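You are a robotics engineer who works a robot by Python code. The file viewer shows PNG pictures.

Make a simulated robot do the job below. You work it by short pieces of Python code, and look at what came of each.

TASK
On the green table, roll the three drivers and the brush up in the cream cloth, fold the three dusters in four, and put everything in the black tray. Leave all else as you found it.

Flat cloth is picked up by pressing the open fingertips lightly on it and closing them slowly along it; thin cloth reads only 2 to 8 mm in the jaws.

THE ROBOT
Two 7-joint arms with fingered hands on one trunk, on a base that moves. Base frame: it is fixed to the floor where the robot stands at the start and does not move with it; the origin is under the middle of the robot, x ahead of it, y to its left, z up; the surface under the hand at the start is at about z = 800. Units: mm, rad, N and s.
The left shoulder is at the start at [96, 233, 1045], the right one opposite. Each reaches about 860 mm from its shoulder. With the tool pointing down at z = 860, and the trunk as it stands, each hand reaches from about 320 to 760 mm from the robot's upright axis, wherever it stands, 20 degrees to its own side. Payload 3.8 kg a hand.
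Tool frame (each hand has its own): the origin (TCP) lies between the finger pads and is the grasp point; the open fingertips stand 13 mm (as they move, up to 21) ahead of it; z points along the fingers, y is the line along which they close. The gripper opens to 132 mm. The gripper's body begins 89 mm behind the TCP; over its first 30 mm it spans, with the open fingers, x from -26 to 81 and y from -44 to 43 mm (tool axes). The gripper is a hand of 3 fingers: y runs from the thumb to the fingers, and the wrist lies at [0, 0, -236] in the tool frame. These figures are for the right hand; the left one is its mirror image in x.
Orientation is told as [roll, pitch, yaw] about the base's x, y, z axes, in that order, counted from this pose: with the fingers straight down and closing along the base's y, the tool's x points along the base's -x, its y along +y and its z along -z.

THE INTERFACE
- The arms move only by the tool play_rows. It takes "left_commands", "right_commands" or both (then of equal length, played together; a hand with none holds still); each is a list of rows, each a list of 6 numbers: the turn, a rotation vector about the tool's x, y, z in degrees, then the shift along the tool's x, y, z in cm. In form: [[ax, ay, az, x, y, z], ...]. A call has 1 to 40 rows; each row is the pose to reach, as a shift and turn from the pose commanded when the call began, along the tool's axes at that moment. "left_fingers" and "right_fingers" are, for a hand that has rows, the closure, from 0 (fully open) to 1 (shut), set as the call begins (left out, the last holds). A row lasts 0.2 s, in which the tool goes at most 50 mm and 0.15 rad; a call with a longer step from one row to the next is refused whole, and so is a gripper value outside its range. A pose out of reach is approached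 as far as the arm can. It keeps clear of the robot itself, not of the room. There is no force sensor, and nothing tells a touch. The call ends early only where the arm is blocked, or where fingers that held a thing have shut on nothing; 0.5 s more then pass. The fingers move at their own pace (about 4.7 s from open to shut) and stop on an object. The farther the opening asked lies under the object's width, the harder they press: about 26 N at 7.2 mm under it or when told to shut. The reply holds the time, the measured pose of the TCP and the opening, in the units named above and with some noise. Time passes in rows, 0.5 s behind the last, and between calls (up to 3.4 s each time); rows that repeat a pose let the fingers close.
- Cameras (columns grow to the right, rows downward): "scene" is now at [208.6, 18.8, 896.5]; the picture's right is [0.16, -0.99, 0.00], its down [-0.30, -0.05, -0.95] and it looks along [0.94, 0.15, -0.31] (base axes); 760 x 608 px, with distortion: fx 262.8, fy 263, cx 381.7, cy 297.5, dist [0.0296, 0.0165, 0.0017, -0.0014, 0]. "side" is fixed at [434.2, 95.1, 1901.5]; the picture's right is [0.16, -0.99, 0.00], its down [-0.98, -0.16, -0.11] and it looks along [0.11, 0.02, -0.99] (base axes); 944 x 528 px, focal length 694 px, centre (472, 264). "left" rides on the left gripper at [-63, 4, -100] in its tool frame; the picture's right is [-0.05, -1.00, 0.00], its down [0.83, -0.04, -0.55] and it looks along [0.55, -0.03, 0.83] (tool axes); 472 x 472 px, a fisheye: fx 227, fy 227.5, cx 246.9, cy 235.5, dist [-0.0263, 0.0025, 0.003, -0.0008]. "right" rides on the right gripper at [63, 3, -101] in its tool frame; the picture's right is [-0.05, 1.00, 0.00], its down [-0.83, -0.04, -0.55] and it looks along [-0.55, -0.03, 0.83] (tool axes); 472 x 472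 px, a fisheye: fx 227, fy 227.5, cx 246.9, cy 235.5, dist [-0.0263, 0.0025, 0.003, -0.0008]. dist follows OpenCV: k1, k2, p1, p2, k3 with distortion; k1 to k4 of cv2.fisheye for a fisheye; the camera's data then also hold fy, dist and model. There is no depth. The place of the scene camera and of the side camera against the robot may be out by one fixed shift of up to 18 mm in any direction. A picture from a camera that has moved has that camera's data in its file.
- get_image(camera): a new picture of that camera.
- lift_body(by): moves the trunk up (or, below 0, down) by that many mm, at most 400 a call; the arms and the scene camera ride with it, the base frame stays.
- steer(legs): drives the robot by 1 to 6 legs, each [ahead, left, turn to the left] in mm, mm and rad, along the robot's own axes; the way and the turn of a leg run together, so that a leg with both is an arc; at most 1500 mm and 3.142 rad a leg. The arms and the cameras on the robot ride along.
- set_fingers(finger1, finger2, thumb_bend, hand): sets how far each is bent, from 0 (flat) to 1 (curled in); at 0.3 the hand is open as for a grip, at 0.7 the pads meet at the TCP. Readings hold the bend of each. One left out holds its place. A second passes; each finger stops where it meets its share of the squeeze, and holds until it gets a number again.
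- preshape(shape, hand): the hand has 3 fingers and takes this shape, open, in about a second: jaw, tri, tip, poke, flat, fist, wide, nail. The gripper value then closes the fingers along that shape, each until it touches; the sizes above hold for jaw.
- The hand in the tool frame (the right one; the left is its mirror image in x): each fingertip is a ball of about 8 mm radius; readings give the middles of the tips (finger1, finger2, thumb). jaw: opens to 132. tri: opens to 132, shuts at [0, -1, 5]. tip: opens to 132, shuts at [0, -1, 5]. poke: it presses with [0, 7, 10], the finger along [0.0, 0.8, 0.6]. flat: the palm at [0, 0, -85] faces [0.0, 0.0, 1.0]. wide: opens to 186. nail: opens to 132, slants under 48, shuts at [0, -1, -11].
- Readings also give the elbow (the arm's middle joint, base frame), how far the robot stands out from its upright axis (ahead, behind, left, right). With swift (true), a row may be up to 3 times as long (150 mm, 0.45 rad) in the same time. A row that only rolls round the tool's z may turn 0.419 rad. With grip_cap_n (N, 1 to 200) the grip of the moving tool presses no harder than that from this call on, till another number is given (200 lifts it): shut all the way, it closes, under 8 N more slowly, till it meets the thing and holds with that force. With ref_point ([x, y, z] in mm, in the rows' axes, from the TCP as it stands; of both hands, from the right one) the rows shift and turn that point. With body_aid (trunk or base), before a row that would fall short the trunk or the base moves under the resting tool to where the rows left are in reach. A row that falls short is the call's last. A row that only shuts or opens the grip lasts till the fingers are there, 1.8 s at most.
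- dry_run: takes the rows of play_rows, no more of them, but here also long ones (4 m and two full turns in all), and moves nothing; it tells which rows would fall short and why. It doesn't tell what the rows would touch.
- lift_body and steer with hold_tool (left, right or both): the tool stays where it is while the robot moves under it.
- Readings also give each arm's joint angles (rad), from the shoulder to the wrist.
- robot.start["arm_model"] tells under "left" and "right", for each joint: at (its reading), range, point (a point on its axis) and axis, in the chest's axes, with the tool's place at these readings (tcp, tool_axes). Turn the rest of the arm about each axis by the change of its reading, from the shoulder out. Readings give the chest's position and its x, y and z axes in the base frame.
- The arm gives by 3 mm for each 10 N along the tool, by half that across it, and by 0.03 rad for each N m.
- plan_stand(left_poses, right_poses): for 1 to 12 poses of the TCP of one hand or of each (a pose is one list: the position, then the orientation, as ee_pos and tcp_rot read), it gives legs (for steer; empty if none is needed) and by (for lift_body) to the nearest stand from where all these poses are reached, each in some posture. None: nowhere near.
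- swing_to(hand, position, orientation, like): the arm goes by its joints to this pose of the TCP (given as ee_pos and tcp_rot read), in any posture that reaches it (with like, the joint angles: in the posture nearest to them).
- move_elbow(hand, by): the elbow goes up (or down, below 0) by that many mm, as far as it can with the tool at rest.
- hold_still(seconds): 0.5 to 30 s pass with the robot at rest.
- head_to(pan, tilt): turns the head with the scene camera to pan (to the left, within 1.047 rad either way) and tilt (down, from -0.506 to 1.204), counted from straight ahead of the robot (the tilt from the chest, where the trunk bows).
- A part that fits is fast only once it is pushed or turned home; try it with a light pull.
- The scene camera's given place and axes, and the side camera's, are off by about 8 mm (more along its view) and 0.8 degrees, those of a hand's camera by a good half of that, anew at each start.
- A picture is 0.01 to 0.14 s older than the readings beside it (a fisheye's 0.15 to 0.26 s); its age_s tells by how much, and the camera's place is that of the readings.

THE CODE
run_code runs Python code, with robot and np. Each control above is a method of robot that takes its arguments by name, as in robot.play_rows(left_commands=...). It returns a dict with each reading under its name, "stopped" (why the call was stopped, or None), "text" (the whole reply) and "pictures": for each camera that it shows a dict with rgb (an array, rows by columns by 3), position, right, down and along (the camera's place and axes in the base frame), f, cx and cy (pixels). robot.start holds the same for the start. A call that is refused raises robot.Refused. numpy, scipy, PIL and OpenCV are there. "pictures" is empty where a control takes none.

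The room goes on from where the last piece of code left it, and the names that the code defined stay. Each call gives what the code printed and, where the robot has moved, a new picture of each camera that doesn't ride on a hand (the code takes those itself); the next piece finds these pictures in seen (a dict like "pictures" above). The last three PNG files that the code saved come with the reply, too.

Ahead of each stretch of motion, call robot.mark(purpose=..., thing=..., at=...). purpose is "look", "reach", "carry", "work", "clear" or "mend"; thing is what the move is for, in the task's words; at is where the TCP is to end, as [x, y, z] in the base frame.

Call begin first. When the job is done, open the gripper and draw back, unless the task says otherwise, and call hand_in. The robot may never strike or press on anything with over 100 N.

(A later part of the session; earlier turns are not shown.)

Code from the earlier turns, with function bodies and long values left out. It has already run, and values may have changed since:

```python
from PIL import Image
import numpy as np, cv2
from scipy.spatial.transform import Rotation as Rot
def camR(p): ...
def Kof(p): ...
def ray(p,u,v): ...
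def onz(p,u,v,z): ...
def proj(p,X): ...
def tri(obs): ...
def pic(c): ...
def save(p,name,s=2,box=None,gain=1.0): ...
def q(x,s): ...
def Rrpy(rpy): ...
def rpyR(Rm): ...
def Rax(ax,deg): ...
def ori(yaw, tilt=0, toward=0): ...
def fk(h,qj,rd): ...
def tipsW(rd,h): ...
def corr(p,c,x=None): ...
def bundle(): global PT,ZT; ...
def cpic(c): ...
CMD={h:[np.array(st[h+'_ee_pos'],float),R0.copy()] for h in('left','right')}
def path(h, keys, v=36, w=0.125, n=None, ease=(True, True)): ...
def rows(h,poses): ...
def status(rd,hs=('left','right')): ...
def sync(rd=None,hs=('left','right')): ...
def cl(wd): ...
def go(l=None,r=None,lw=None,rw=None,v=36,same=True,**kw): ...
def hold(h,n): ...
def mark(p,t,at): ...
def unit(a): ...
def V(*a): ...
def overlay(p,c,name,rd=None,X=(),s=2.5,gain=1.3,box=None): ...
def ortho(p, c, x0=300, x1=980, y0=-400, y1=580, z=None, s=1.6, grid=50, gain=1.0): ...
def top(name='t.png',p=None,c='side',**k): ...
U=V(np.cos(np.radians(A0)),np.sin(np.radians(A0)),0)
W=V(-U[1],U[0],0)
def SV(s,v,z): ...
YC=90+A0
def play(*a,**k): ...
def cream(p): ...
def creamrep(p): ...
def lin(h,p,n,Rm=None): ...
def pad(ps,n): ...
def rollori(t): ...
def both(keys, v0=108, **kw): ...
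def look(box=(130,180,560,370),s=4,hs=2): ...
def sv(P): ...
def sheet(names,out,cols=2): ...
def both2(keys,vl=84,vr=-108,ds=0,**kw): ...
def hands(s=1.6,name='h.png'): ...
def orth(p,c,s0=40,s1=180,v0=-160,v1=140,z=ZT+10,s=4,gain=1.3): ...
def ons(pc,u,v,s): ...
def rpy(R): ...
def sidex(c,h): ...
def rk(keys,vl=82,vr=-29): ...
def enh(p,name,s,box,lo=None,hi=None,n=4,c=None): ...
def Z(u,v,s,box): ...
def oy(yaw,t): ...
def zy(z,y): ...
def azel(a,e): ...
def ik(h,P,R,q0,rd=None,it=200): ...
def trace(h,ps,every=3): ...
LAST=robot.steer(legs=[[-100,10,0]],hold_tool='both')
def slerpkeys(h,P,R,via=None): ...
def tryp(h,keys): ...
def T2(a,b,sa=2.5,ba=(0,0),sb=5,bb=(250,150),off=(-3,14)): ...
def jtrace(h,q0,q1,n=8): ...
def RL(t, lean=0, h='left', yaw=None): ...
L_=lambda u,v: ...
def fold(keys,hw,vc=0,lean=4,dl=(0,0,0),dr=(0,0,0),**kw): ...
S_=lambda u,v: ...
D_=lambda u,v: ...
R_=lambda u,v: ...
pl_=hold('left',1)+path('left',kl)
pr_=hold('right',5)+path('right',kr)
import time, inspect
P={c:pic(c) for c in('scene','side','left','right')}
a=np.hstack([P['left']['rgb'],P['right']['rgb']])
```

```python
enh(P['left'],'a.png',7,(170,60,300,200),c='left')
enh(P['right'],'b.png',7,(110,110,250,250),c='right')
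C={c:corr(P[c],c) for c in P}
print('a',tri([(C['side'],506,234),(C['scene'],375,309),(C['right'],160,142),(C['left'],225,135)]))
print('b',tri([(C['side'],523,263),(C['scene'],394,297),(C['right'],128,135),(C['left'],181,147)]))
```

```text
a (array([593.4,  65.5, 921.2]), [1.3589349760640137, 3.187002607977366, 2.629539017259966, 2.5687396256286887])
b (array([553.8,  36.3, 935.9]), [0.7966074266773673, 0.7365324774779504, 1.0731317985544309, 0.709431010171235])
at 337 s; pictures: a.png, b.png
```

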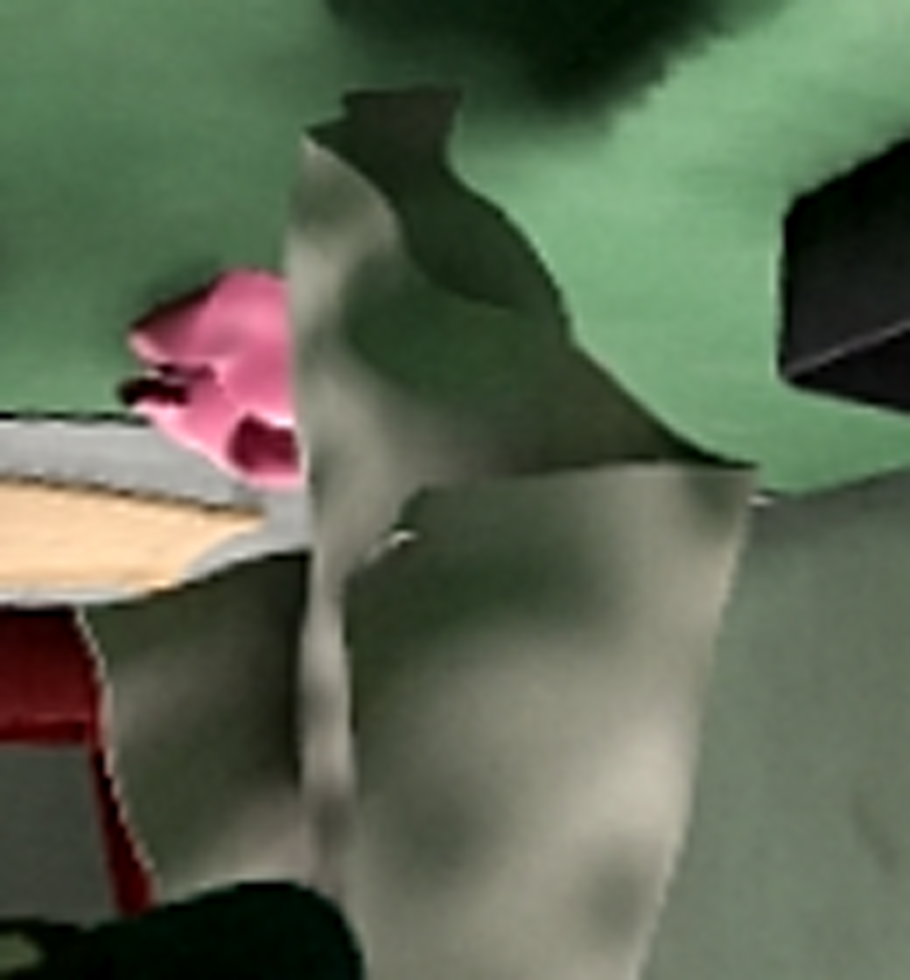

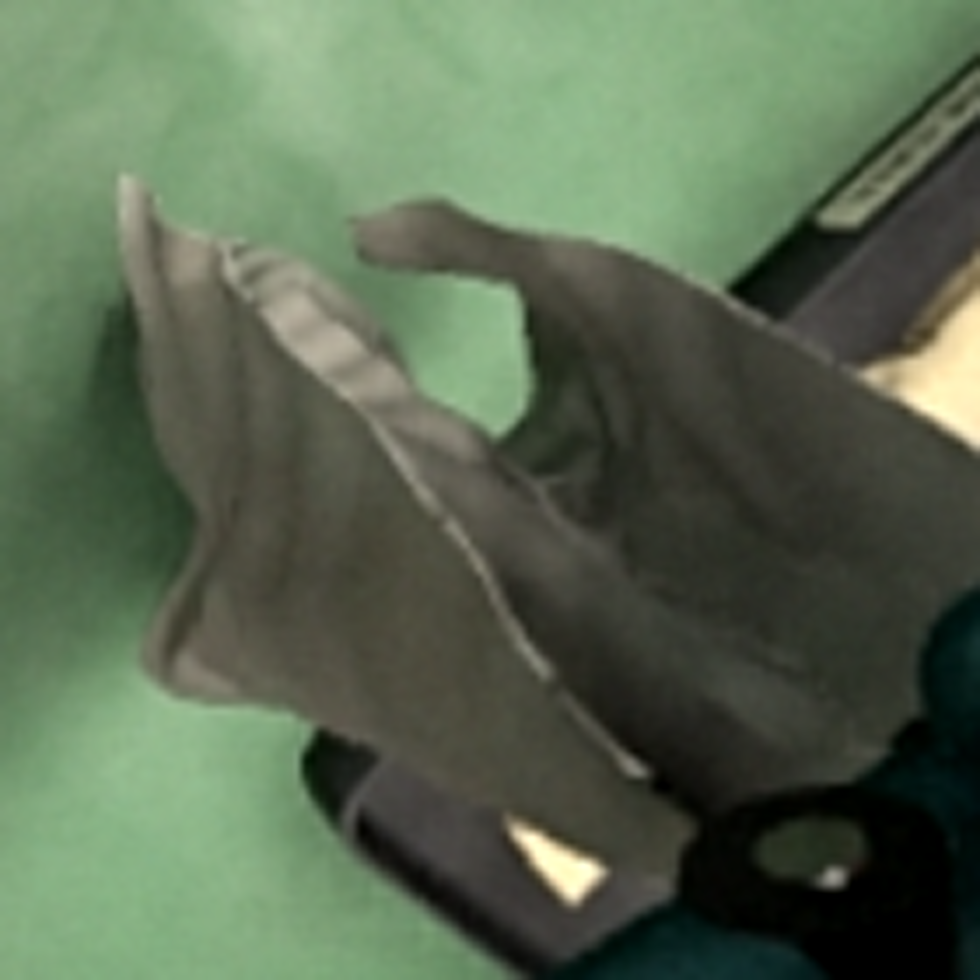

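```python
print('kink',tri([(C['side'],526.2,247),(C['scene'],394.5,259.5+2.8),(C['right'],141.7,145.3)]))
print('bot1',tri([(C['scene'],414,310+2.8),(C['right'],140.3,184)]))
print('bot2',tri([(C['scene'],434.2,319.5+2.8),(C['right'],131,204),(C['side'],565,215)]))
print('pleat',tri([(C['scene'],390,315),(C['side'],520,247),(C['right'],151,147)]))
for az in(-35,-45,-55):
    R=zy(azel(az,-14),azel(az-90,0));T=V(566,28,950)
    keys=[(V(535,120,975),zy(azel((az-64)/2,-20),azel((az-64)/2-90,0)),36),(T-azel(-30,-10)*55,R,24)]
    ps=path('left',keys);print(az,len(ps));trace('left',ps+[(T,R)],2)
```

```text
kink (array([569.6,  36.8, 980.9]), [0.6120763912218855, 1.3355054560428359, 0.7320394327063195])
bot1 (array([623.2,   9. , 912.6]), [1.422453808113146, 1.422453808113154])
bot2 (array([638.7, -20.2, 897.1]), [3.8043009278696025, 1.7713810511399886, 3.9257853427815133])
pleat (array([584.6,  46.2, 913.6]), [4.827484354576089, 7.704665222853251, 10.98248569962033])
-35 6
1 [1.81, 1.64, -1.22, 2.28, -1.75, 0.23, 1.89] 0.0 elbow [ 226.  552. 1093.] wrist [ 409.  318. 1059.]
3 [1.58, 1.37, -0.93, 2.47, -2.58, 0.74, 2.7] 0.0 elbow [ 281.  529. 1028.] wrist [ 362.  241. 1041.]
5 [1.47, 1.07, -0.87, 2.51, -2.85, 1.14, 2.76] 0.038 elbow [326. 479. 952.] wrist [ 337.  187. 1016.]
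6 [1.48, 0.94, -0.88, 2.34, -2.86, 1.07, 2.67] 0.0 elbow [346. 447. 931.] wrist [ 378.  160. 1007.]
-45 5
1 [1.81, 1.6, -1.22, 2.29, -1.83, 0.25, 1.97] 0.0 elbow [ 237.  548. 1089.] wrist [ 409.  305. 1056.]
3 [1.52, 1.32, -0.91, 2.44, -2.61, 0.66, 2.65] 0.0 elbow [ 287.  524. 1010.] wrist [ 368.  237. 1028.]
5 [1.54, 1.09, -0.95, 2.29, -2.74, 0.74, 2.64] 0.0 elbow [332. 478. 970.] wrist [ 404.  190. 1007.]
-55 5
1 [1.74, 1.58, -1.14, 2.23, -1.3, 0.26, 1.4] 0.0 elbow [ 239.  549. 1080.] wrist [ 424.  315. 1056.]
3 [1.57, 1.4, -0.98, 2.35, -2.35, 0.39, 2.38] 0.0 elbow [ 276.  532. 1029.] wrist [ 395.  258. 1028.]
5 [1.57, 1.17, -0.99, 2.19, -2.47, 0.45, 2.39] 0.0 elbow [322. 493. 989.] wrist [ 434.  216. 1007.]
at 337 s; pictures: none, as the robot has not moved
```

```python
Rr=Rax([0,0,1],-20)@CMD['right'][1];Pr=V(627,35,1155)
RLg=zy(azel(-55,-20),azel(-145,0));pre=V(555,74,962)
kl=[(V(548,130,975),zy(azel(-60,-22),azel(-150,0)),22),(pre,RLg,14)]
ps=path('left',kl);trace('left',ps+[(V(589,44.6,948),RLg)],2)
o=go(l=kl,r=[(Pr,Rr,5)],dry=True)
if 'every row' in o['text']:
    mark('reach','white duster',V(589,45,948))
    go(l=kl,r=[(Pr,Rr,5)])
    P={c:pic(c) for c in('scene','side','left','right')}
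    enh(P['side'],'a.png',6,(430,180,590,320),c='side')
    enh(P['scene'],'b.png',6,(300,220,460,350),c='scene')
    hands(2,'c.png')
```

```text
1 [1.54, 1.58, -0.9, 2.1, -0.94, 0.42, 1.01] 0.0 elbow [ 230.  555. 1062.] wrist [ 447.  350. 1065.]
3 [1.76, 1.54, -1.14, 2.19, -1.38, 0.32, 1.49] 0.0 elbow [ 252.  543. 1077.] wrist [ 436.  307. 1060.]
5 [1.79, 1.45, -1.18, 2.22, -1.91, 0.32, 2.02] 0.0 elbow [ 275.  530. 1069.] wrist [ 430.  275. 1050.]
7 [1.73, 1.38, -1.1, 2.24, -2.13, 0.4, 2.22] 0.0 elbow [ 291.  522. 1050.] wrist [ 428.  256. 1043.]
8 [1.74, 1.23, -1.13, 2.1, -2.17, 0.42, 2.2] 0.0 elbow [ 326.  493. 1031.] wrist [ 462.  227. 1029.]
every row is in reach
left fingertips at the last pose, as now bent (base frame): [[538.0, 61.0, 949.0], [542.0, 55.0, 972.0], [575.0, 84.0, 961.0]]
right fingertips at the last pose, as now bent (base frame): [[620.0, 46.0, 1151.0], [640.0, 31.0, 1153.0], [626.0, 35.0, 1150.0]]
left [554.7, 74.1, 962.6] err [-0.3  0.1  0.6] [ 0.2  0.  -0.3] w 26.4 tips [[-11.9, 20.5, 6.0], [11.9, 20.9, 5.3], [0.1, -21.6, 3.7]] q [1.73, 1.38, -1.1, 2.23, -2.11, 0.39, 2.2]
right [626.4, 35.3, 1155.4] err [-0.6  0.3  0.4] [ 0.2 -0.   0.2] w 0.0 tips [[11.9, 0.0, 4.5], [-12.2, 4.4, 6.5], [0.0, -3.4, 3.6]] q [2.56, 1.03, -1.28, 1.44, 1.83, -1.34, 0.39]
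at 341 s; pictures: scene, side, a.png, b.png, c.png
```

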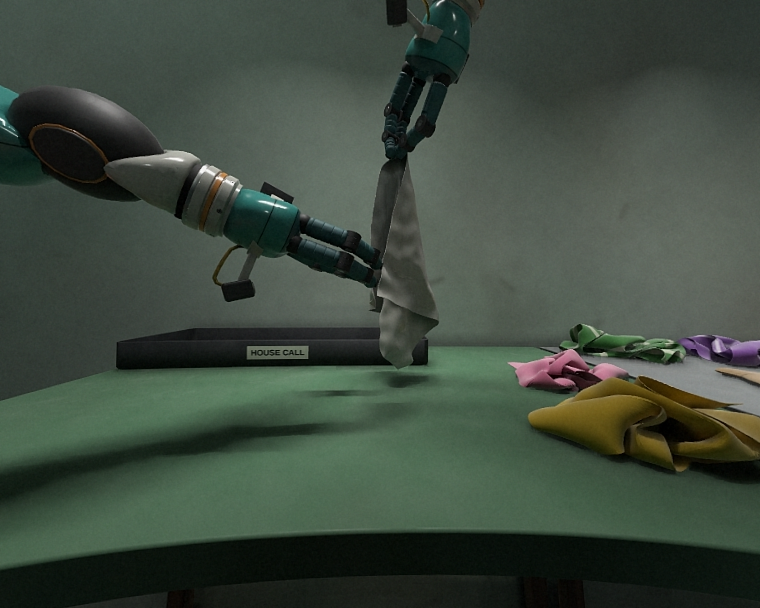

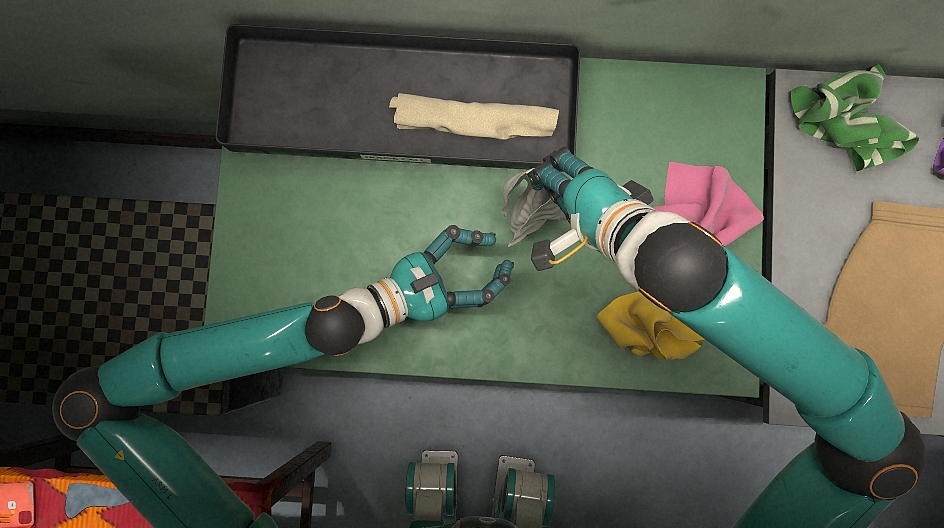

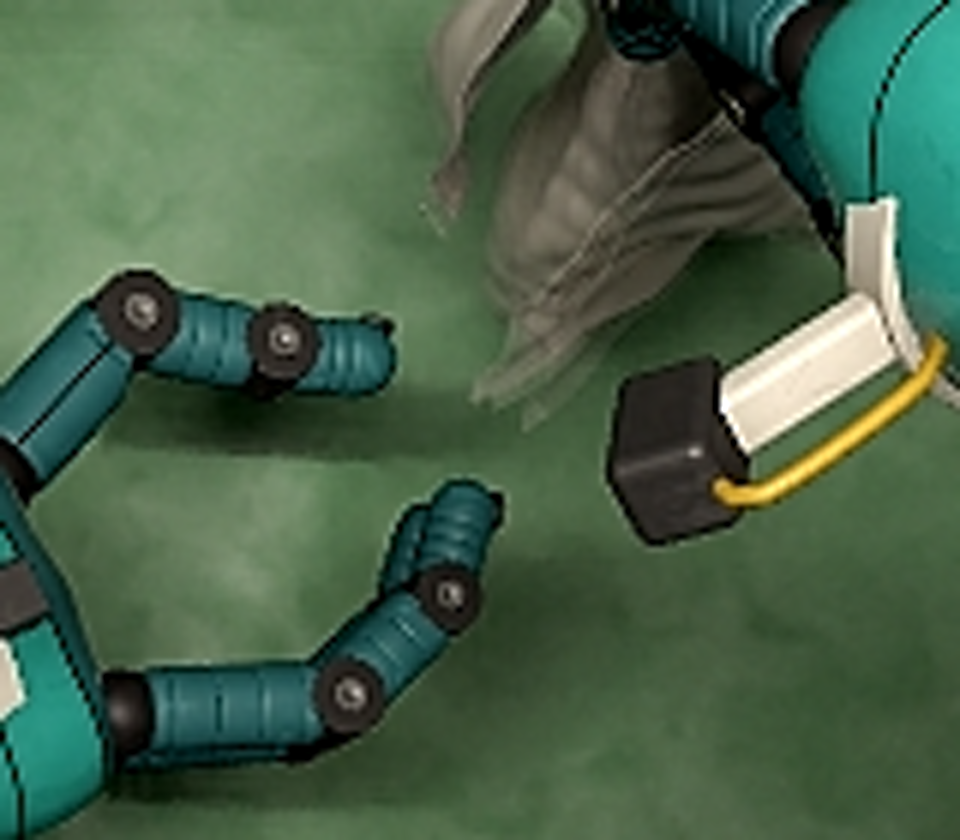

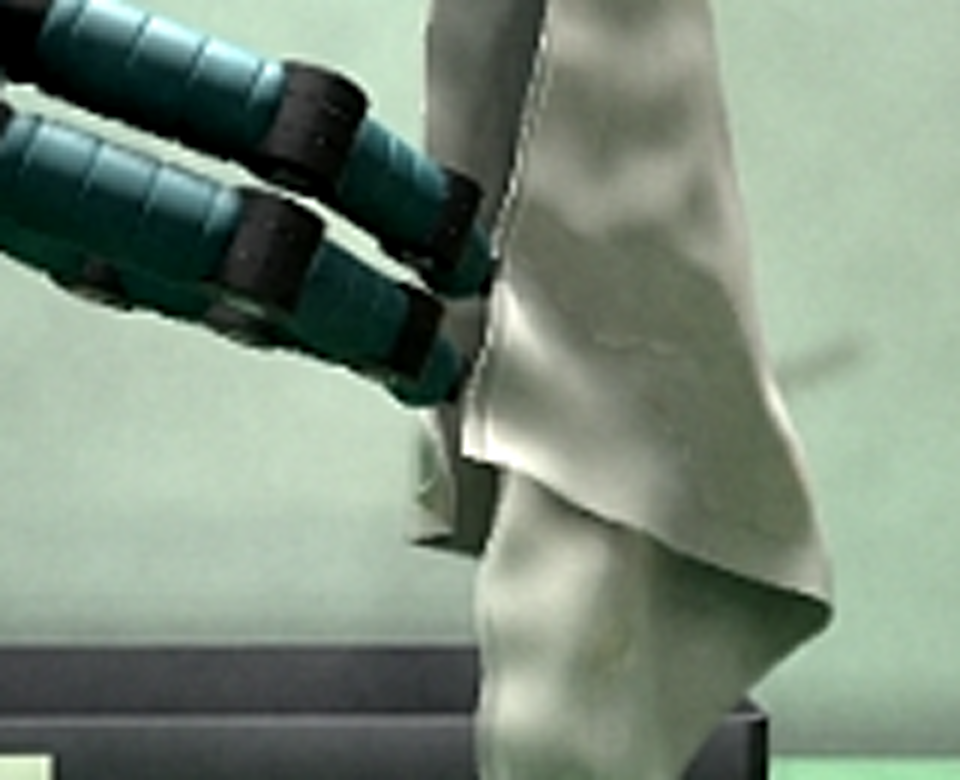

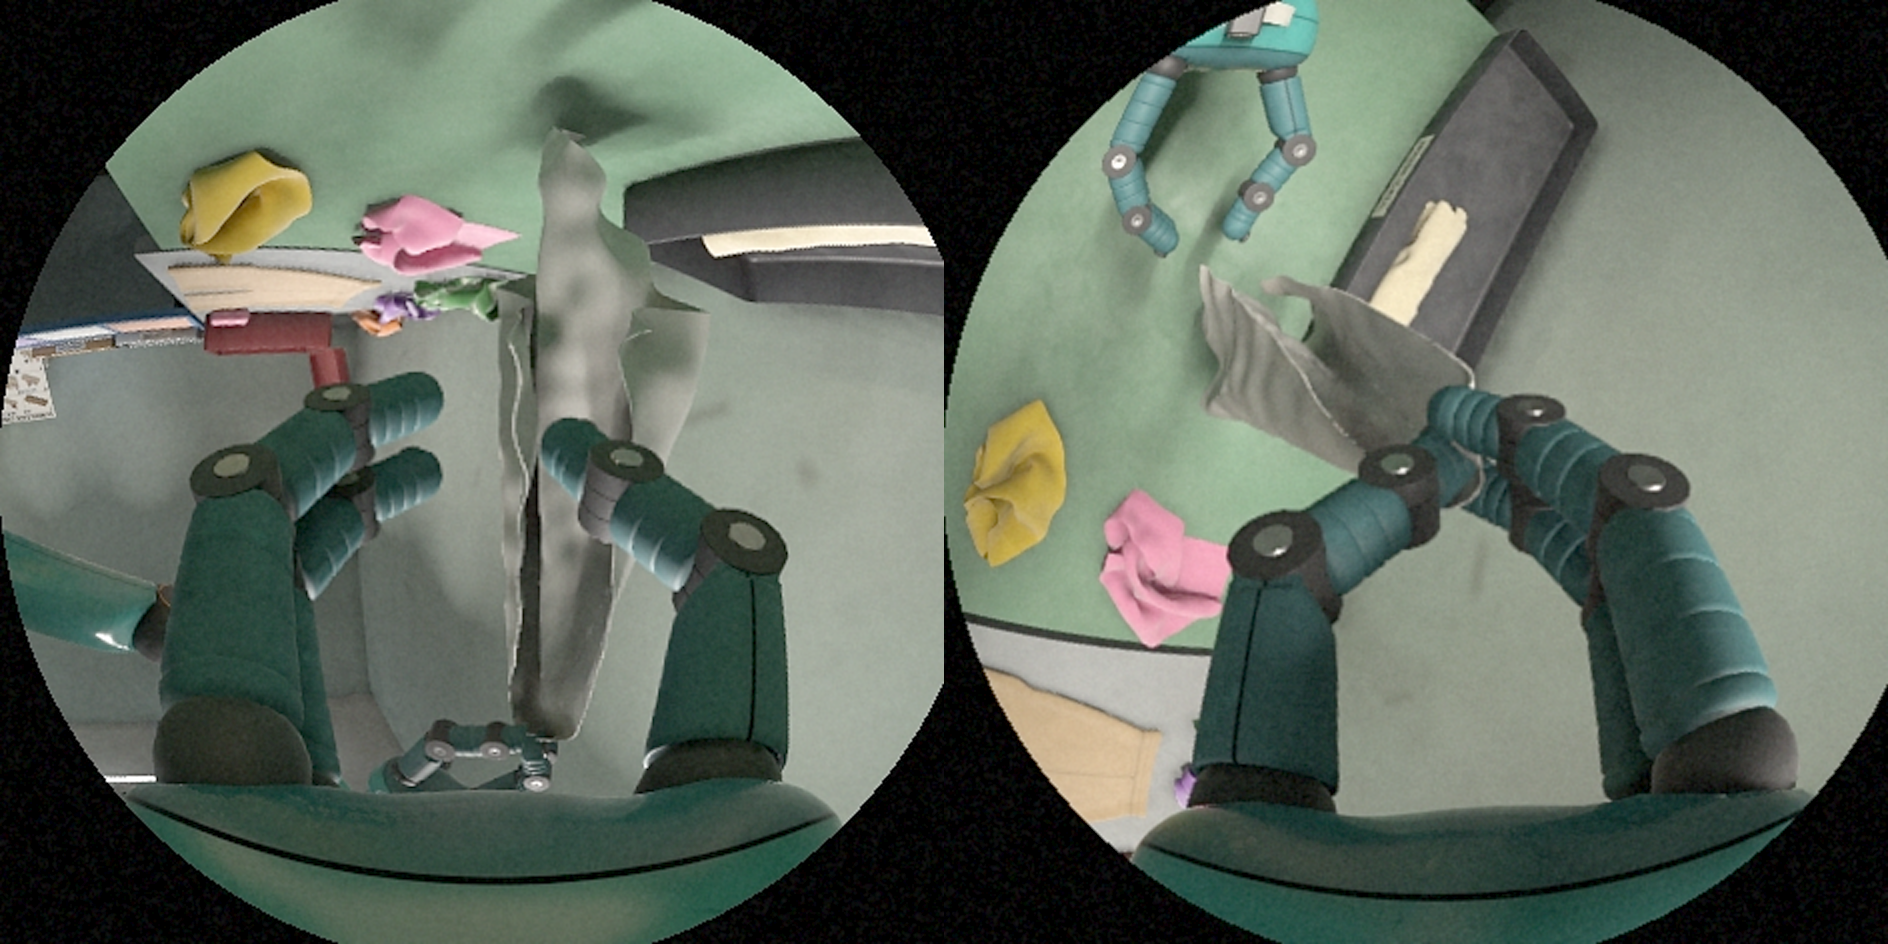

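```python
P={c:pic(c) for c in('scene','side','left','right')};C={c:corr(P[c],c) for c in P}
enh(P['side'],'a1.png',6,(470,180,570,290))
enh(P['scene'],'a2.png',6,(340,230,450,340))
enh(P['left'],'a3.png',4,(190,110,360,275))
enh(P['right'],'a4.png',6,(90,90,200,200))
def row(ns,name):
    im=[np.array(Image.open(n).convert('RGB')) for n in ns];H=max(i.shape[0] for i in im)
    Image.fromarray(np.hstack([np.pad(i,((0,H-i.shape[0]),(0,0),(0,0))) for i in im])).save(name)
row(['a1.png','a2.png'],'a.png');row(['a3.png','a4.png'],'b.png')
import os
for n in('a1','a2','a3','a4'):os.remove(n+'.png')
for c in C: print(c,np.round(proj(C[c],tipsW(LAST,'left')),1).tolist(),proj(C[c],V(573,56,936)))
```

```text
scene [[372.0, 285.9], [377.8, 267.1], [358.2, 277.8]] [[378.8 297.1]]
side [[503.9, 269.3], [509.9, 265.5], [492.2, 240.1]] [[510.9 246.8]]
left [[206.1, 197.3], [206.4, 235.9], [283.5, 223.3]] [[253.4 175.3]]
right [[108.4, 119.8], [109.1, 125.0], [143.9, 117.5]] [[127.1 136.9]]
at 341 s; pictures: a.png, b.png
```

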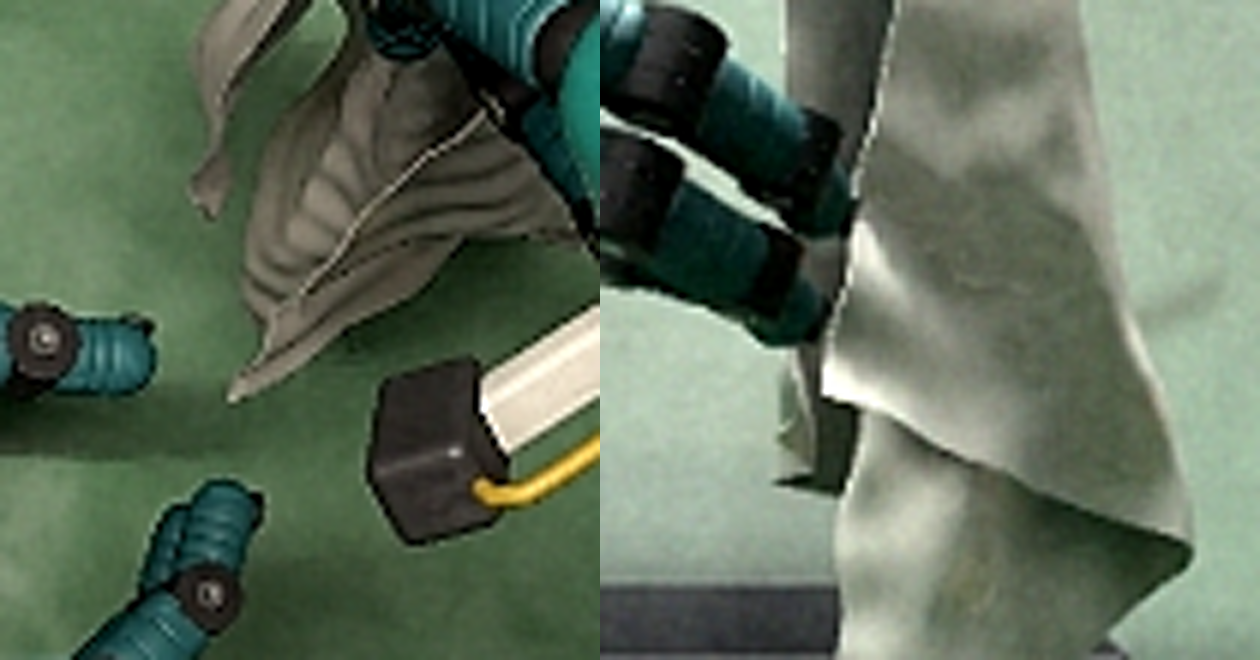

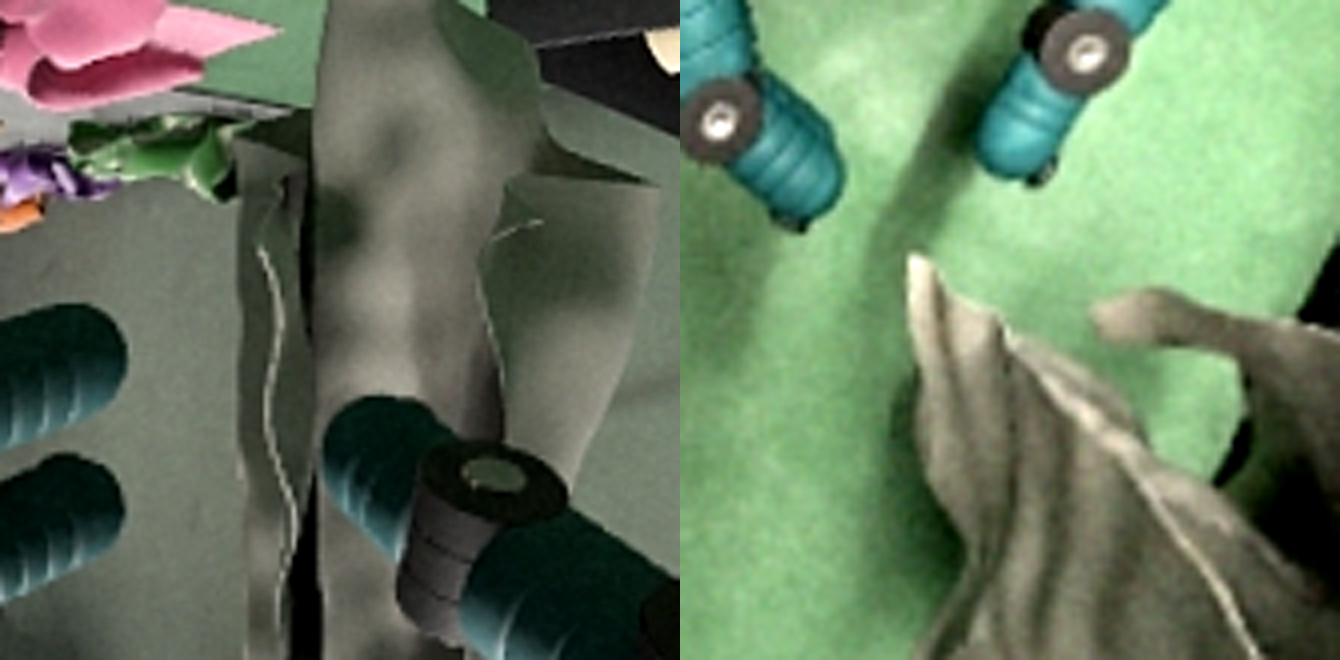

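```python
print(tri([(C['side'],510.3,247.7),(C['scene'],377.6,295.5),(C['right'],129,132),(C['left'],255,170.8)]))
go(l=[(V(565,55,953),None,13),(V(579,42,948),None,9)])
def four(bs,bc,bl,br,s=(6,6,4,6)):
    global P,C
    time.sleep(0.3)
    P={c:pic(c) for c in('scene','side','left','right')};P={c:pic(c) for c in P};C={c:corr(P[c],c) for c in P}
    for c,b,k,n in zip(('side','scene','left','right'),(bs,bc,bl,br),s,('a1','a2','a3','a4')): enh(P[c],'/tmp/'+n+'.png',k,b)
    row(['/tmp/a1.png','/tmp/a2.png'],'a.png');row(['/tmp/a3.png','/tmp/a4.png'],'b.png')
```

```text
(array([571.7,  58.9, 935.9]), [2.3157908195956804, 2.6120004229323217, 3.552327053347062, 2.6029040177286586])
left [578.3, 41.8, 947.9] err [-0.7 -0.2 -0.1] [ 0.2 -0.1 -0.4] w 26.4 tips [[-11.9, 20.5, 6.0], [11.9, 20.9, 5.3], [0.1, -21.6, 3.7]] q [1.72, 1.23, -1.1, 2.14, -2.2, 0.44, 2.22]
at 343 s; pictures: scene, side
```

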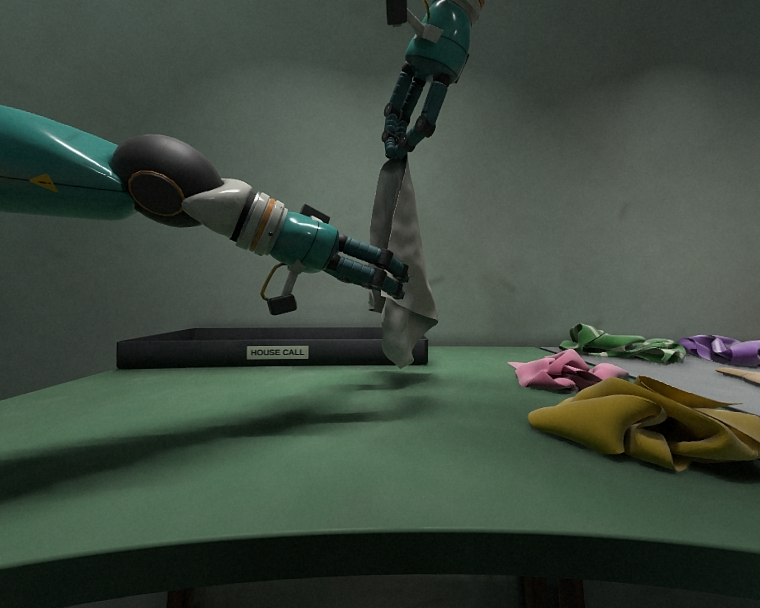

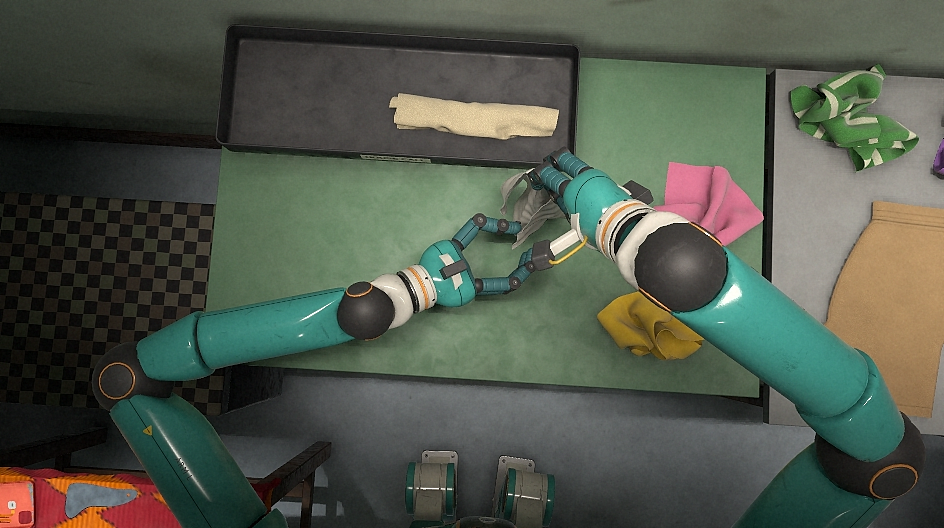

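```python
four((470,180,570,290),(340,230,450,340),(170,110,340,275),(90,90,200,200))
```

```text
at 343 s; pictures: a4.png, a.png, b.png
```

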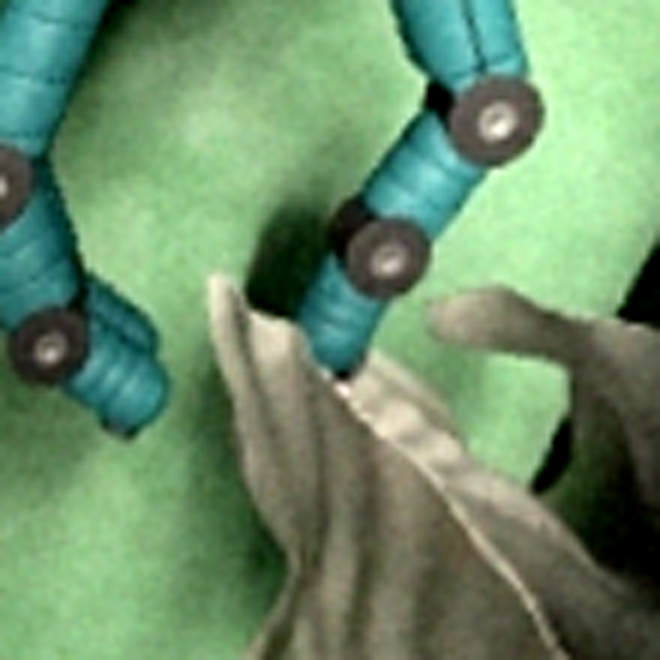

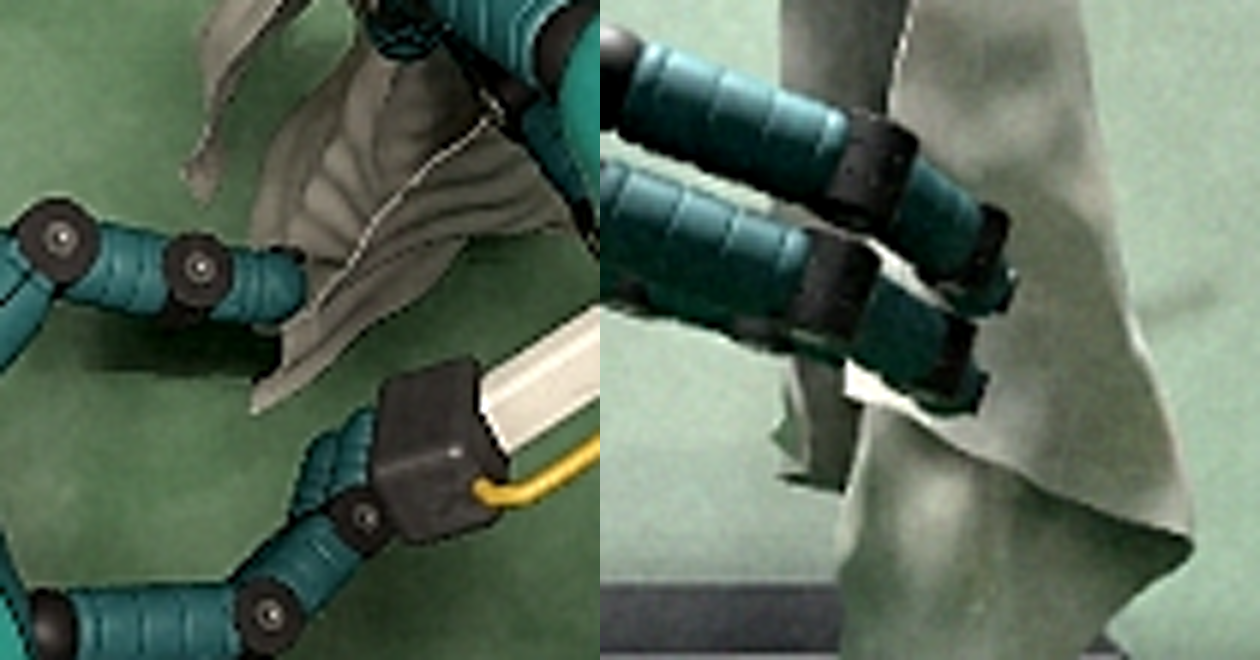

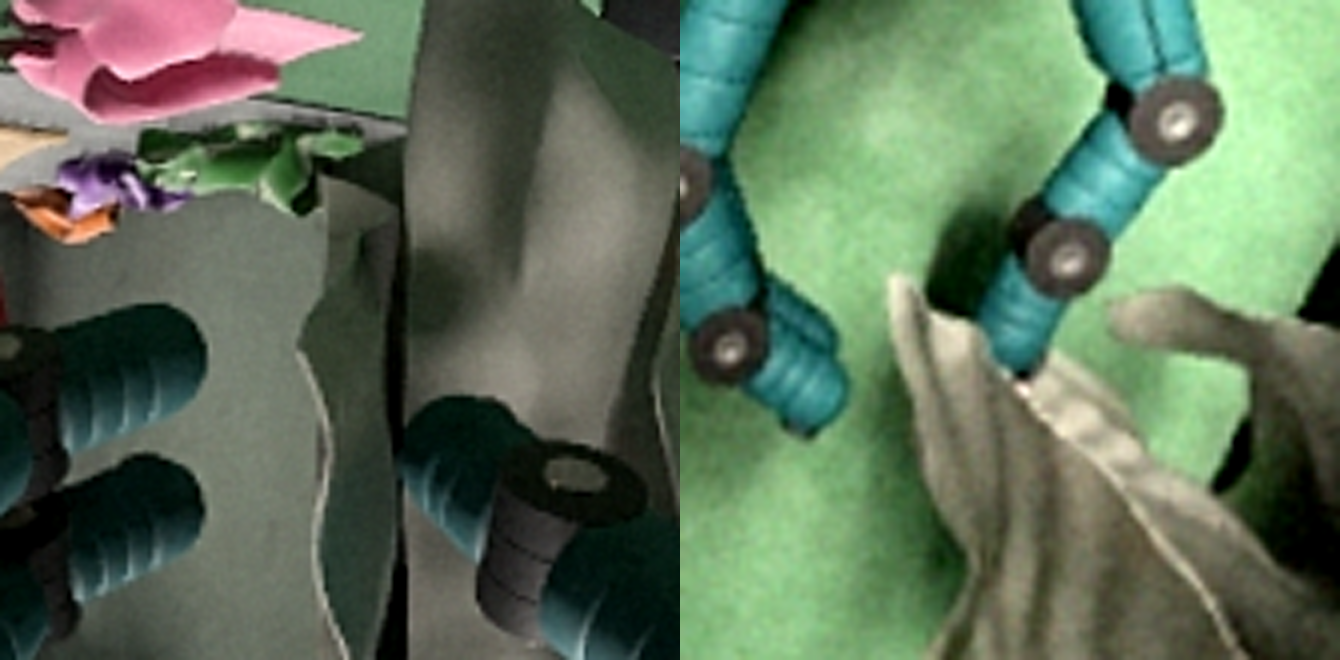

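```python
ps=path('left',[(V(587,46,950),None,1.8)])
play(l=ps+[ps[-1]]*2,lw=0,grip_cap_n=20)
def four(bs,bc,bl,br,s=(6,6,4,6)):
    global P,C
    P={c:pic(c) for c in('scene','side','left','right')};C={c:corr(P[c],c) for c in P}
    ims=[]
    for c,b,k in zip(('side','scene','left','right'),(bs,bc,bl,br),s):
        a=P[c]['rgb'][b[1]:b[3],b[0]:b[2]].astype(np.float32);lo,hi=np.percentile(a,[1,99.8])
        ims.append(np.clip(cv2.resize(np.clip((a-lo)/(hi-lo),0,1)**0.8*255,None,fx=k,fy=k,interpolation=cv2.INTER_CUBIC),0,255).astype(np.uint8))
    for im,n in((ims[:2],'a.png'),(ims[2:],'b.png')):
        H=max(i.shape[0] for i in im);Image.fromarray(np.hstack([np.pad(i,((0,H-i.shape[0]),(0,0),(0,0))) for i in im])).save(n)
four((470,180,570,290),(340,230,450,340),(170,130,340,295),(90,90,200,200))
```

```text
left [586.5, 45.5, 949.8] err [-0.5 -0.5 -0.2] [ 0.3  0.  -0.3] w 0.0 tips [[-11.9, 4.7, 6.2], [11.8, 3.1, 5.9], [-0.1, -7.5, 5.2]] q [1.74, 1.23, -1.13, 2.11, -2.14, 0.42, 2.18]
at 347 s; pictures: scene, side, a.png, b.png
```

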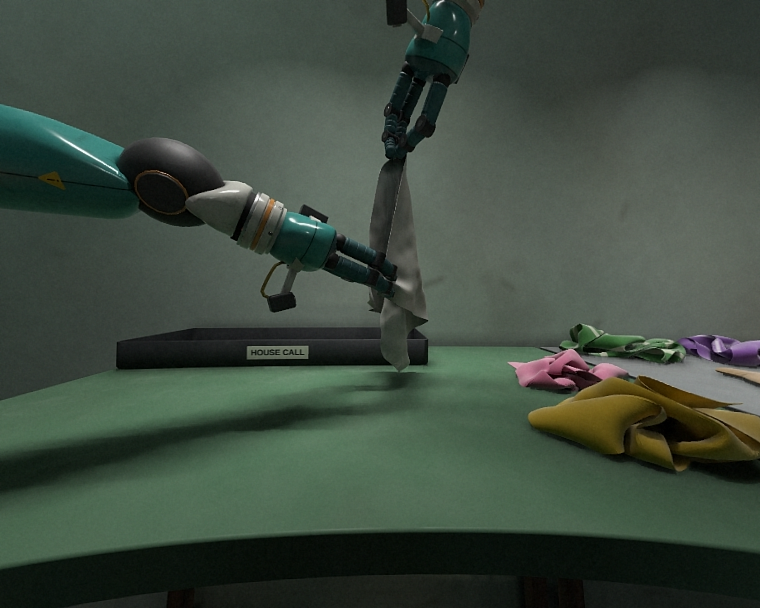

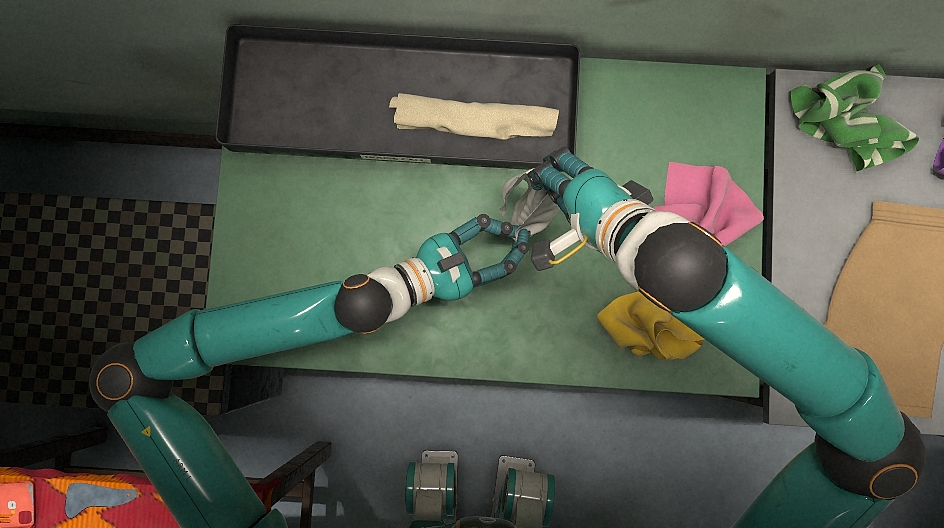

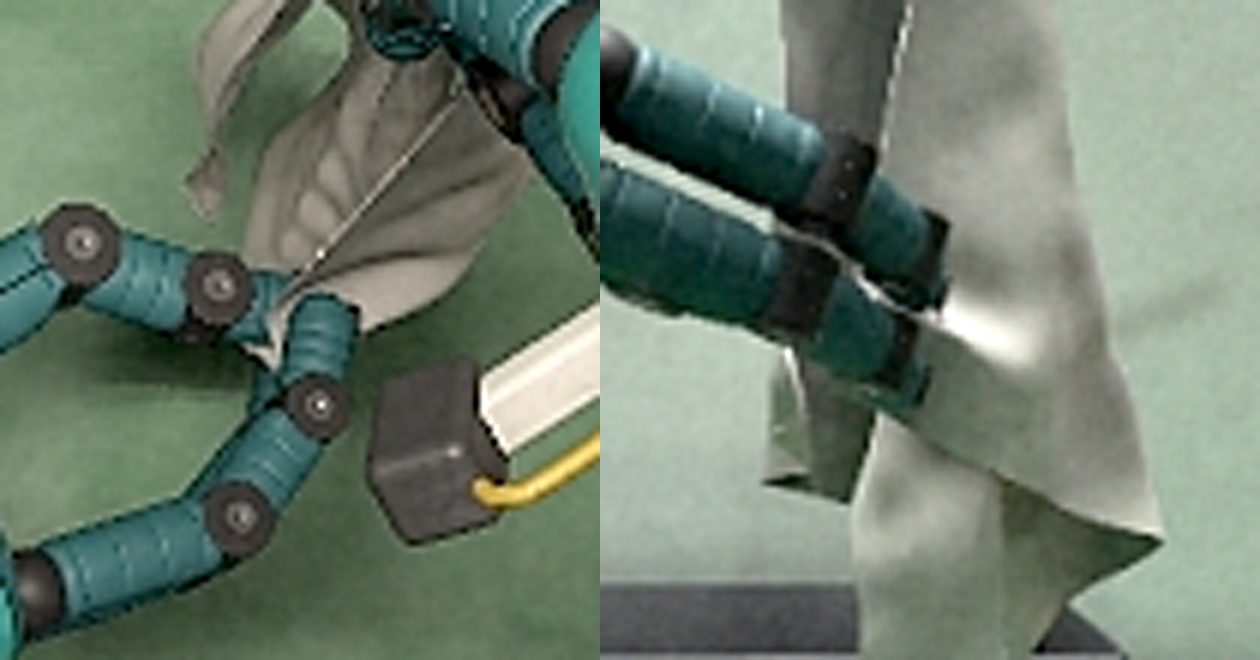

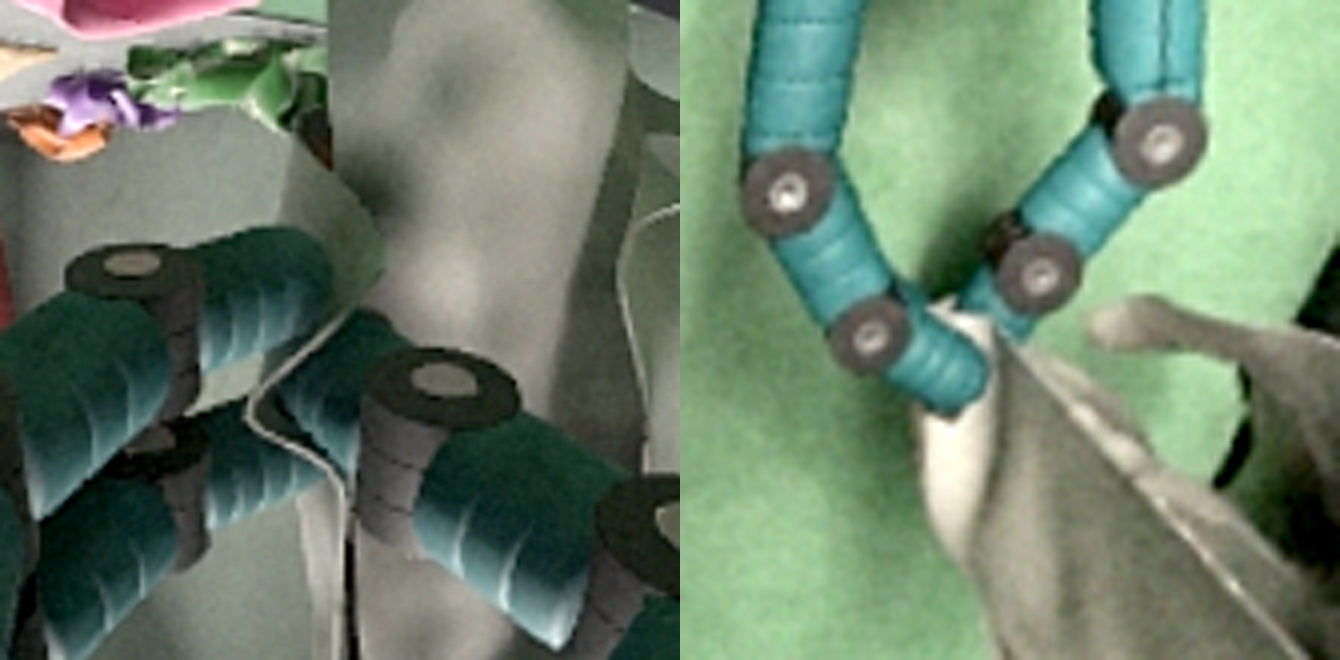

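```python
from scipy.spatial.transform import Slerp
def RT(t,lean,h,flip=False):
    # lean in the plane of the cloth first, then tilt about the held edge
    sg=-1 if h=='left' else 1
    return Rax(W,t)@Rax(U,sg*lean)@ori(YC-(180 if flip else 0))
print(np.round(RT(-28,0,'left')-RL(-28,0,'left'),3).max(),np.round(RT(-28,50,'right',True),2))
def spread(holder,PL,PR,RLf,RRf,N=18,slack=8,zmin=None):
    other='left' if holder=='right' else 'right'
    F={'left':(PL,RLf),'right':(PR,RRf)}
    d0=CMD[other][0]-CMD[holder][0];d1=F[other][0]-F[holder][0]
    L0,L1=np.linalg.norm(d0),np.linalg.norm(d1);ang=np.arccos(d0@d1/L0/L1)
    out={'left':[],'right':[]}
    for i in range(1,N+1):
        u=i/N;e=0.5*u+0.5*(3*u*u-2*u**3)
        d=(np.sin((1-e)*ang)*d0/L0+np.sin(e*ang)*d1/L1)/np.sin(ang)*(L0+(L1-L0)*e-slack*np.sin(np.pi*e)**0.6)
        m=(1-e)*(CMD[holder][0]+d0/2)+e*(F[holder][0]+d1/2)
        ph=m-d/2;ph[2]=CMD[holder][0][2]+(F[holder][0][2]-CMD[holder][0][2])*e**2.6
        for h,p in((holder,ph),(other,ph+d)):
            out[h].append((p,Slerp([0,1],Rot.from_matrix([CMD[h][1],F[h][1]]))(e).as_matrix()))
    return out['left'],out['right']
pl,pr=spread('right',SV(90,96,1055),SV(90,-96,1058.5),RT(-28,8,'left'),RT(-28,50,'right',True),N=16)
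for a,b in zip(pl[::2],pr[::2]):print(np.round(a[0]),np.round(b[0]),round(np.linalg.norm(a[0]+5*a[1][:,2]-b[0]-5*b[1][:,2])))
trace('left',pl,2);trace('right',pr,2)
K=[(160,1004,-25),(240,924,-10),(200,905,-20),(128,826,-33)]
trace('right',pr+[(SV(s,-100,z+3.5),RT(t,50,'right',True)) for s,z,t in K],1)
o=play(pl,pr,dry=True)
```

```text
0.0 [[-0.4  0.9  0.2]
 [ 0.6  0.1  0.8]
 [ 0.7  0.5 -0.6]]
[582.  53. 954.] [ 623.   31. 1155.] 204
[570.  74. 963.] [ 610.   22. 1154.] 199
[554.  98. 979.] [ 594.   11. 1152.] 194
[537. 123. 998.] [ 575.    1. 1145.] 190
[ 521.  145. 1019.] [ 554.   -6. 1132.] 187
[ 505.  163. 1036.] [ 533.   -8. 1113.] 185
[ 492.  176. 1048.] [ 514.   -8. 1090.] 185
[ 482.  184. 1054.] [ 499.   -5. 1067.] 186
1 [1.85, 1.31, -1.19, 2.14, -1.99, 0.46, 2.06] 0.0 elbow [ 313.  503. 1061.] wrist [ 452.  238. 1055.]
3 [1.97, 1.39, -1.24, 2.17, -1.78, 0.55, 1.86] 0.0 elbow [ 297.  511. 1092.] wrist [ 441.  249. 1090.]
5 [2.08, 1.45, -1.24, 2.19, -1.59, 0.72, 1.68] 0.0 elbow [ 282.  516. 1116.] wrist [ 428.  256. 1132.]
7 [2.19, 1.48, -1.22, 2.19, -1.47, 0.93, 1.55] 0.0 elbow [ 272.  517. 1136.] wrist [ 414.  256. 1175.]
9 [2.3, 1.47, -1.21, 2.17, -1.41, 1.14, 1.47] 0.0 elbow [ 269.  512. 1153.] wrist [ 400.  249. 1213.]
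11 [2.38, 1.45, -1.2, 2.16, -1.38, 1.32, 1.41] 0.0 elbow [ 272.  503. 1168.] wrist [ 387.  237. 1240.]
13 [2.45, 1.42, -1.21, 2.16, -1.37, 1.45, 1.37] 0.0 elbow [ 276.  494. 1180.] wrist [ 375.  222. 1256.]
15 [2.49, 1.39, -1.22, 2.17, -1.37, 1.53, 1.35] 0.0 elbow [ 279.  487. 1188.] wrist [ 367.  211. 1262.]
1 [2.54, 1.08, -1.26, 1.49, 1.86, -1.33, 0.43] 0.0 elbow [ 394. -323. 1209.] wrist [ 521.  -85. 1339.]
3 [2.52, 1.15, -1.24, 1.56, 1.91, -1.3, 0.49] 0.0 elbow [ 388. -343. 1202.] wrist [ 513. -106. 1335.]
5 [2.48, 1.23, -1.21, 1.65, 1.96, -1.26, 0.57] 0.0 elbow [ 379. -368. 1193.] wrist [ 503. -129. 1325.]
7 [2.44, 1.31, -1.19, 1.76, 2.02, -1.18, 0.65] 0.0 elbow [ 367. -393. 1182.] wrist [ 490. -151. 1308.]
9 [2.38, 1.4, -1.17, 1.88, 2.06, -1.08, 0.73] 0.0 elbow [ 354. -417. 1169.] wrist [ 476. -168. 1283.]
11 [2.32, 1.48, -1.17, 2.01, 2.08, -0.96, 0.81] 0.0 elbow [ 339. -437. 1157.] wrist [ 461. -180. 1251.]
13 [2.26, 1.54, -1.18, 2.12, 2.07, -0.84, 0.88] 0.0 elbow [ 327. -451. 1147.] wrist [ 447. -187. 1219.]
15 [2.21, 1.58, -1.2, 2.2, 2.05, -0.74, 0.92] 0.0 elbow [ 319. -460. 1140.] wrist [ 437. -191. 1193.]
0 [2.55, 1.05, -1.28, 1.46, 1.84, -1.34, 0.4] 0.0 elbow [ 397. -314. 1211.] wrist [ 524.  -77. 1341.]
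1 [2.54, 1.08, -1.26, 1.49, 1.86, -1.33, 0.43] 0.0 elbow [ 394. -323. 1209.] wrist [ 521.  -85. 1339.]
2 [2.53, 1.11, -1.25, 1.52, 1.88, -1.32, 0.46] 0.0 elbow [ 392. -333. 1206.] wrist [ 518.  -95. 1338.]
3 [2.52, 1.15, -1.24, 1.56, 1.91, -1.3, 0.49] 0.0 elbow [ 388. -343. 1202.] wrist [ 513. -106. 1335.]
4 [2.5, 1.18, -1.23, 1.6, 1.94, -1.28, 0.53] 0.0 elbow [ 384. -355. 1198.] wrist [ 509. -118. 1331.]
5 [2.48, 1.23, -1.21, 1.65, 1.96, -1.26, 0.57] 0.0 elbow [ 379. -368. 1193.] wrist [ 503. -129. 1325.]
6 [2.46, 1.27, -1.2, 1.7, 1.99, -1.22, 0.61] 0.0 elbow [ 374. -380. 1188.] wrist [ 497. -141. 1317.]
7 [2.44, 1.31, -1.19, 1.76, 2.02, -1.18, 0.65] 0.0 elbow [ 367. -393. 1182.] wrist [ 490. -151. 1308.]
8 [2.41, 1.36, -1.18, 1.82, 2.04, -1.14, 0.69] 0.0 elbow [ 361. -405. 1176.] wrist [ 483. -160. 1296.]
9 [2.38, 1.4, -1.17, 1.88, 2.06, -1.08, 0.73] 0.0 elbow [ 354. -417. 1169.] wrist [ 476. -168. 1283.]
10 [2.35, 1.44, -1.17, 1.95, 2.07, -1.02, 0.77] 0.0 elbow [ 346. -427. 1163.] wrist [ 468. -175. 1268.]
11 [2.32, 1.48, -1.17, 2.01, 2.08, -0.96, 0.81] 0.0 elbow [ 339. -437. 1157.] wrist [ 461. -180. 1251.]
12 [2.29, 1.52, -1.17, 2.07, 2.08, -0.9, 0.85] 0.0 elbow [ 333. -445. 1152.] wrist [ 454. -184. 1235.]
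13 [2.26, 1.54, -1.18, 2.12, 2.07, -0.84, 0.88] 0.0 elbow [ 327. -451. 1147.] wrist [ 447. -187. 1219.]
14 [2.23, 1.57, -1.19, 2.17, 2.06, -0.78, 0.9] 0.0 elbow [ 322. -456. 1143.] wrist [ 441. -189. 1205.]
15 [2.21, 1.58, -1.2, 2.2, 2.05, -0.74, 0.92] 0.0 elbow [ 319. -460. 1140.] wrist [ 437. -191. 1193.]
16 [2.08, 1.46, -1.25, 1.98, 2.1, -0.72, 0.71] 0.0 elbow [ 354. -440. 1116.] wrist [ 514. -189. 1145.]
17 [1.96, 1.18, -1.28, 1.5, 2.31, -0.92, 0.47] 0.0 elbow [ 412. -382. 1070.] wrist [ 632. -179. 1077.]
18 [1.91, 1.33, -1.31, 1.82, 2.15, -0.66, 0.52] 0.0 elbow [ 383. -420. 1072.] wrist [ 566. -185. 1051.]
19 [1.82, 1.44, -1.54, 2.2, 1.24, -0.23, 1.11] 0.0 elbow [ 355. -451. 1062.] wrist [ 464. -193.  957.]
every row is in reach
left fingertips at the last pose, as now bent (base frame): [[477.0, 198.0, 1045.0], [479.0, 174.0, 1052.0], [485.0, 187.0, 1053.0]]
right fingertips at the last pose, as now bent (base frame): [[490.0, 6.0, 1064.0], [503.0, -7.0, 1049.0], [492.0, -2.0, 1055.0]]
at 351 s; pictures: scene, side
```

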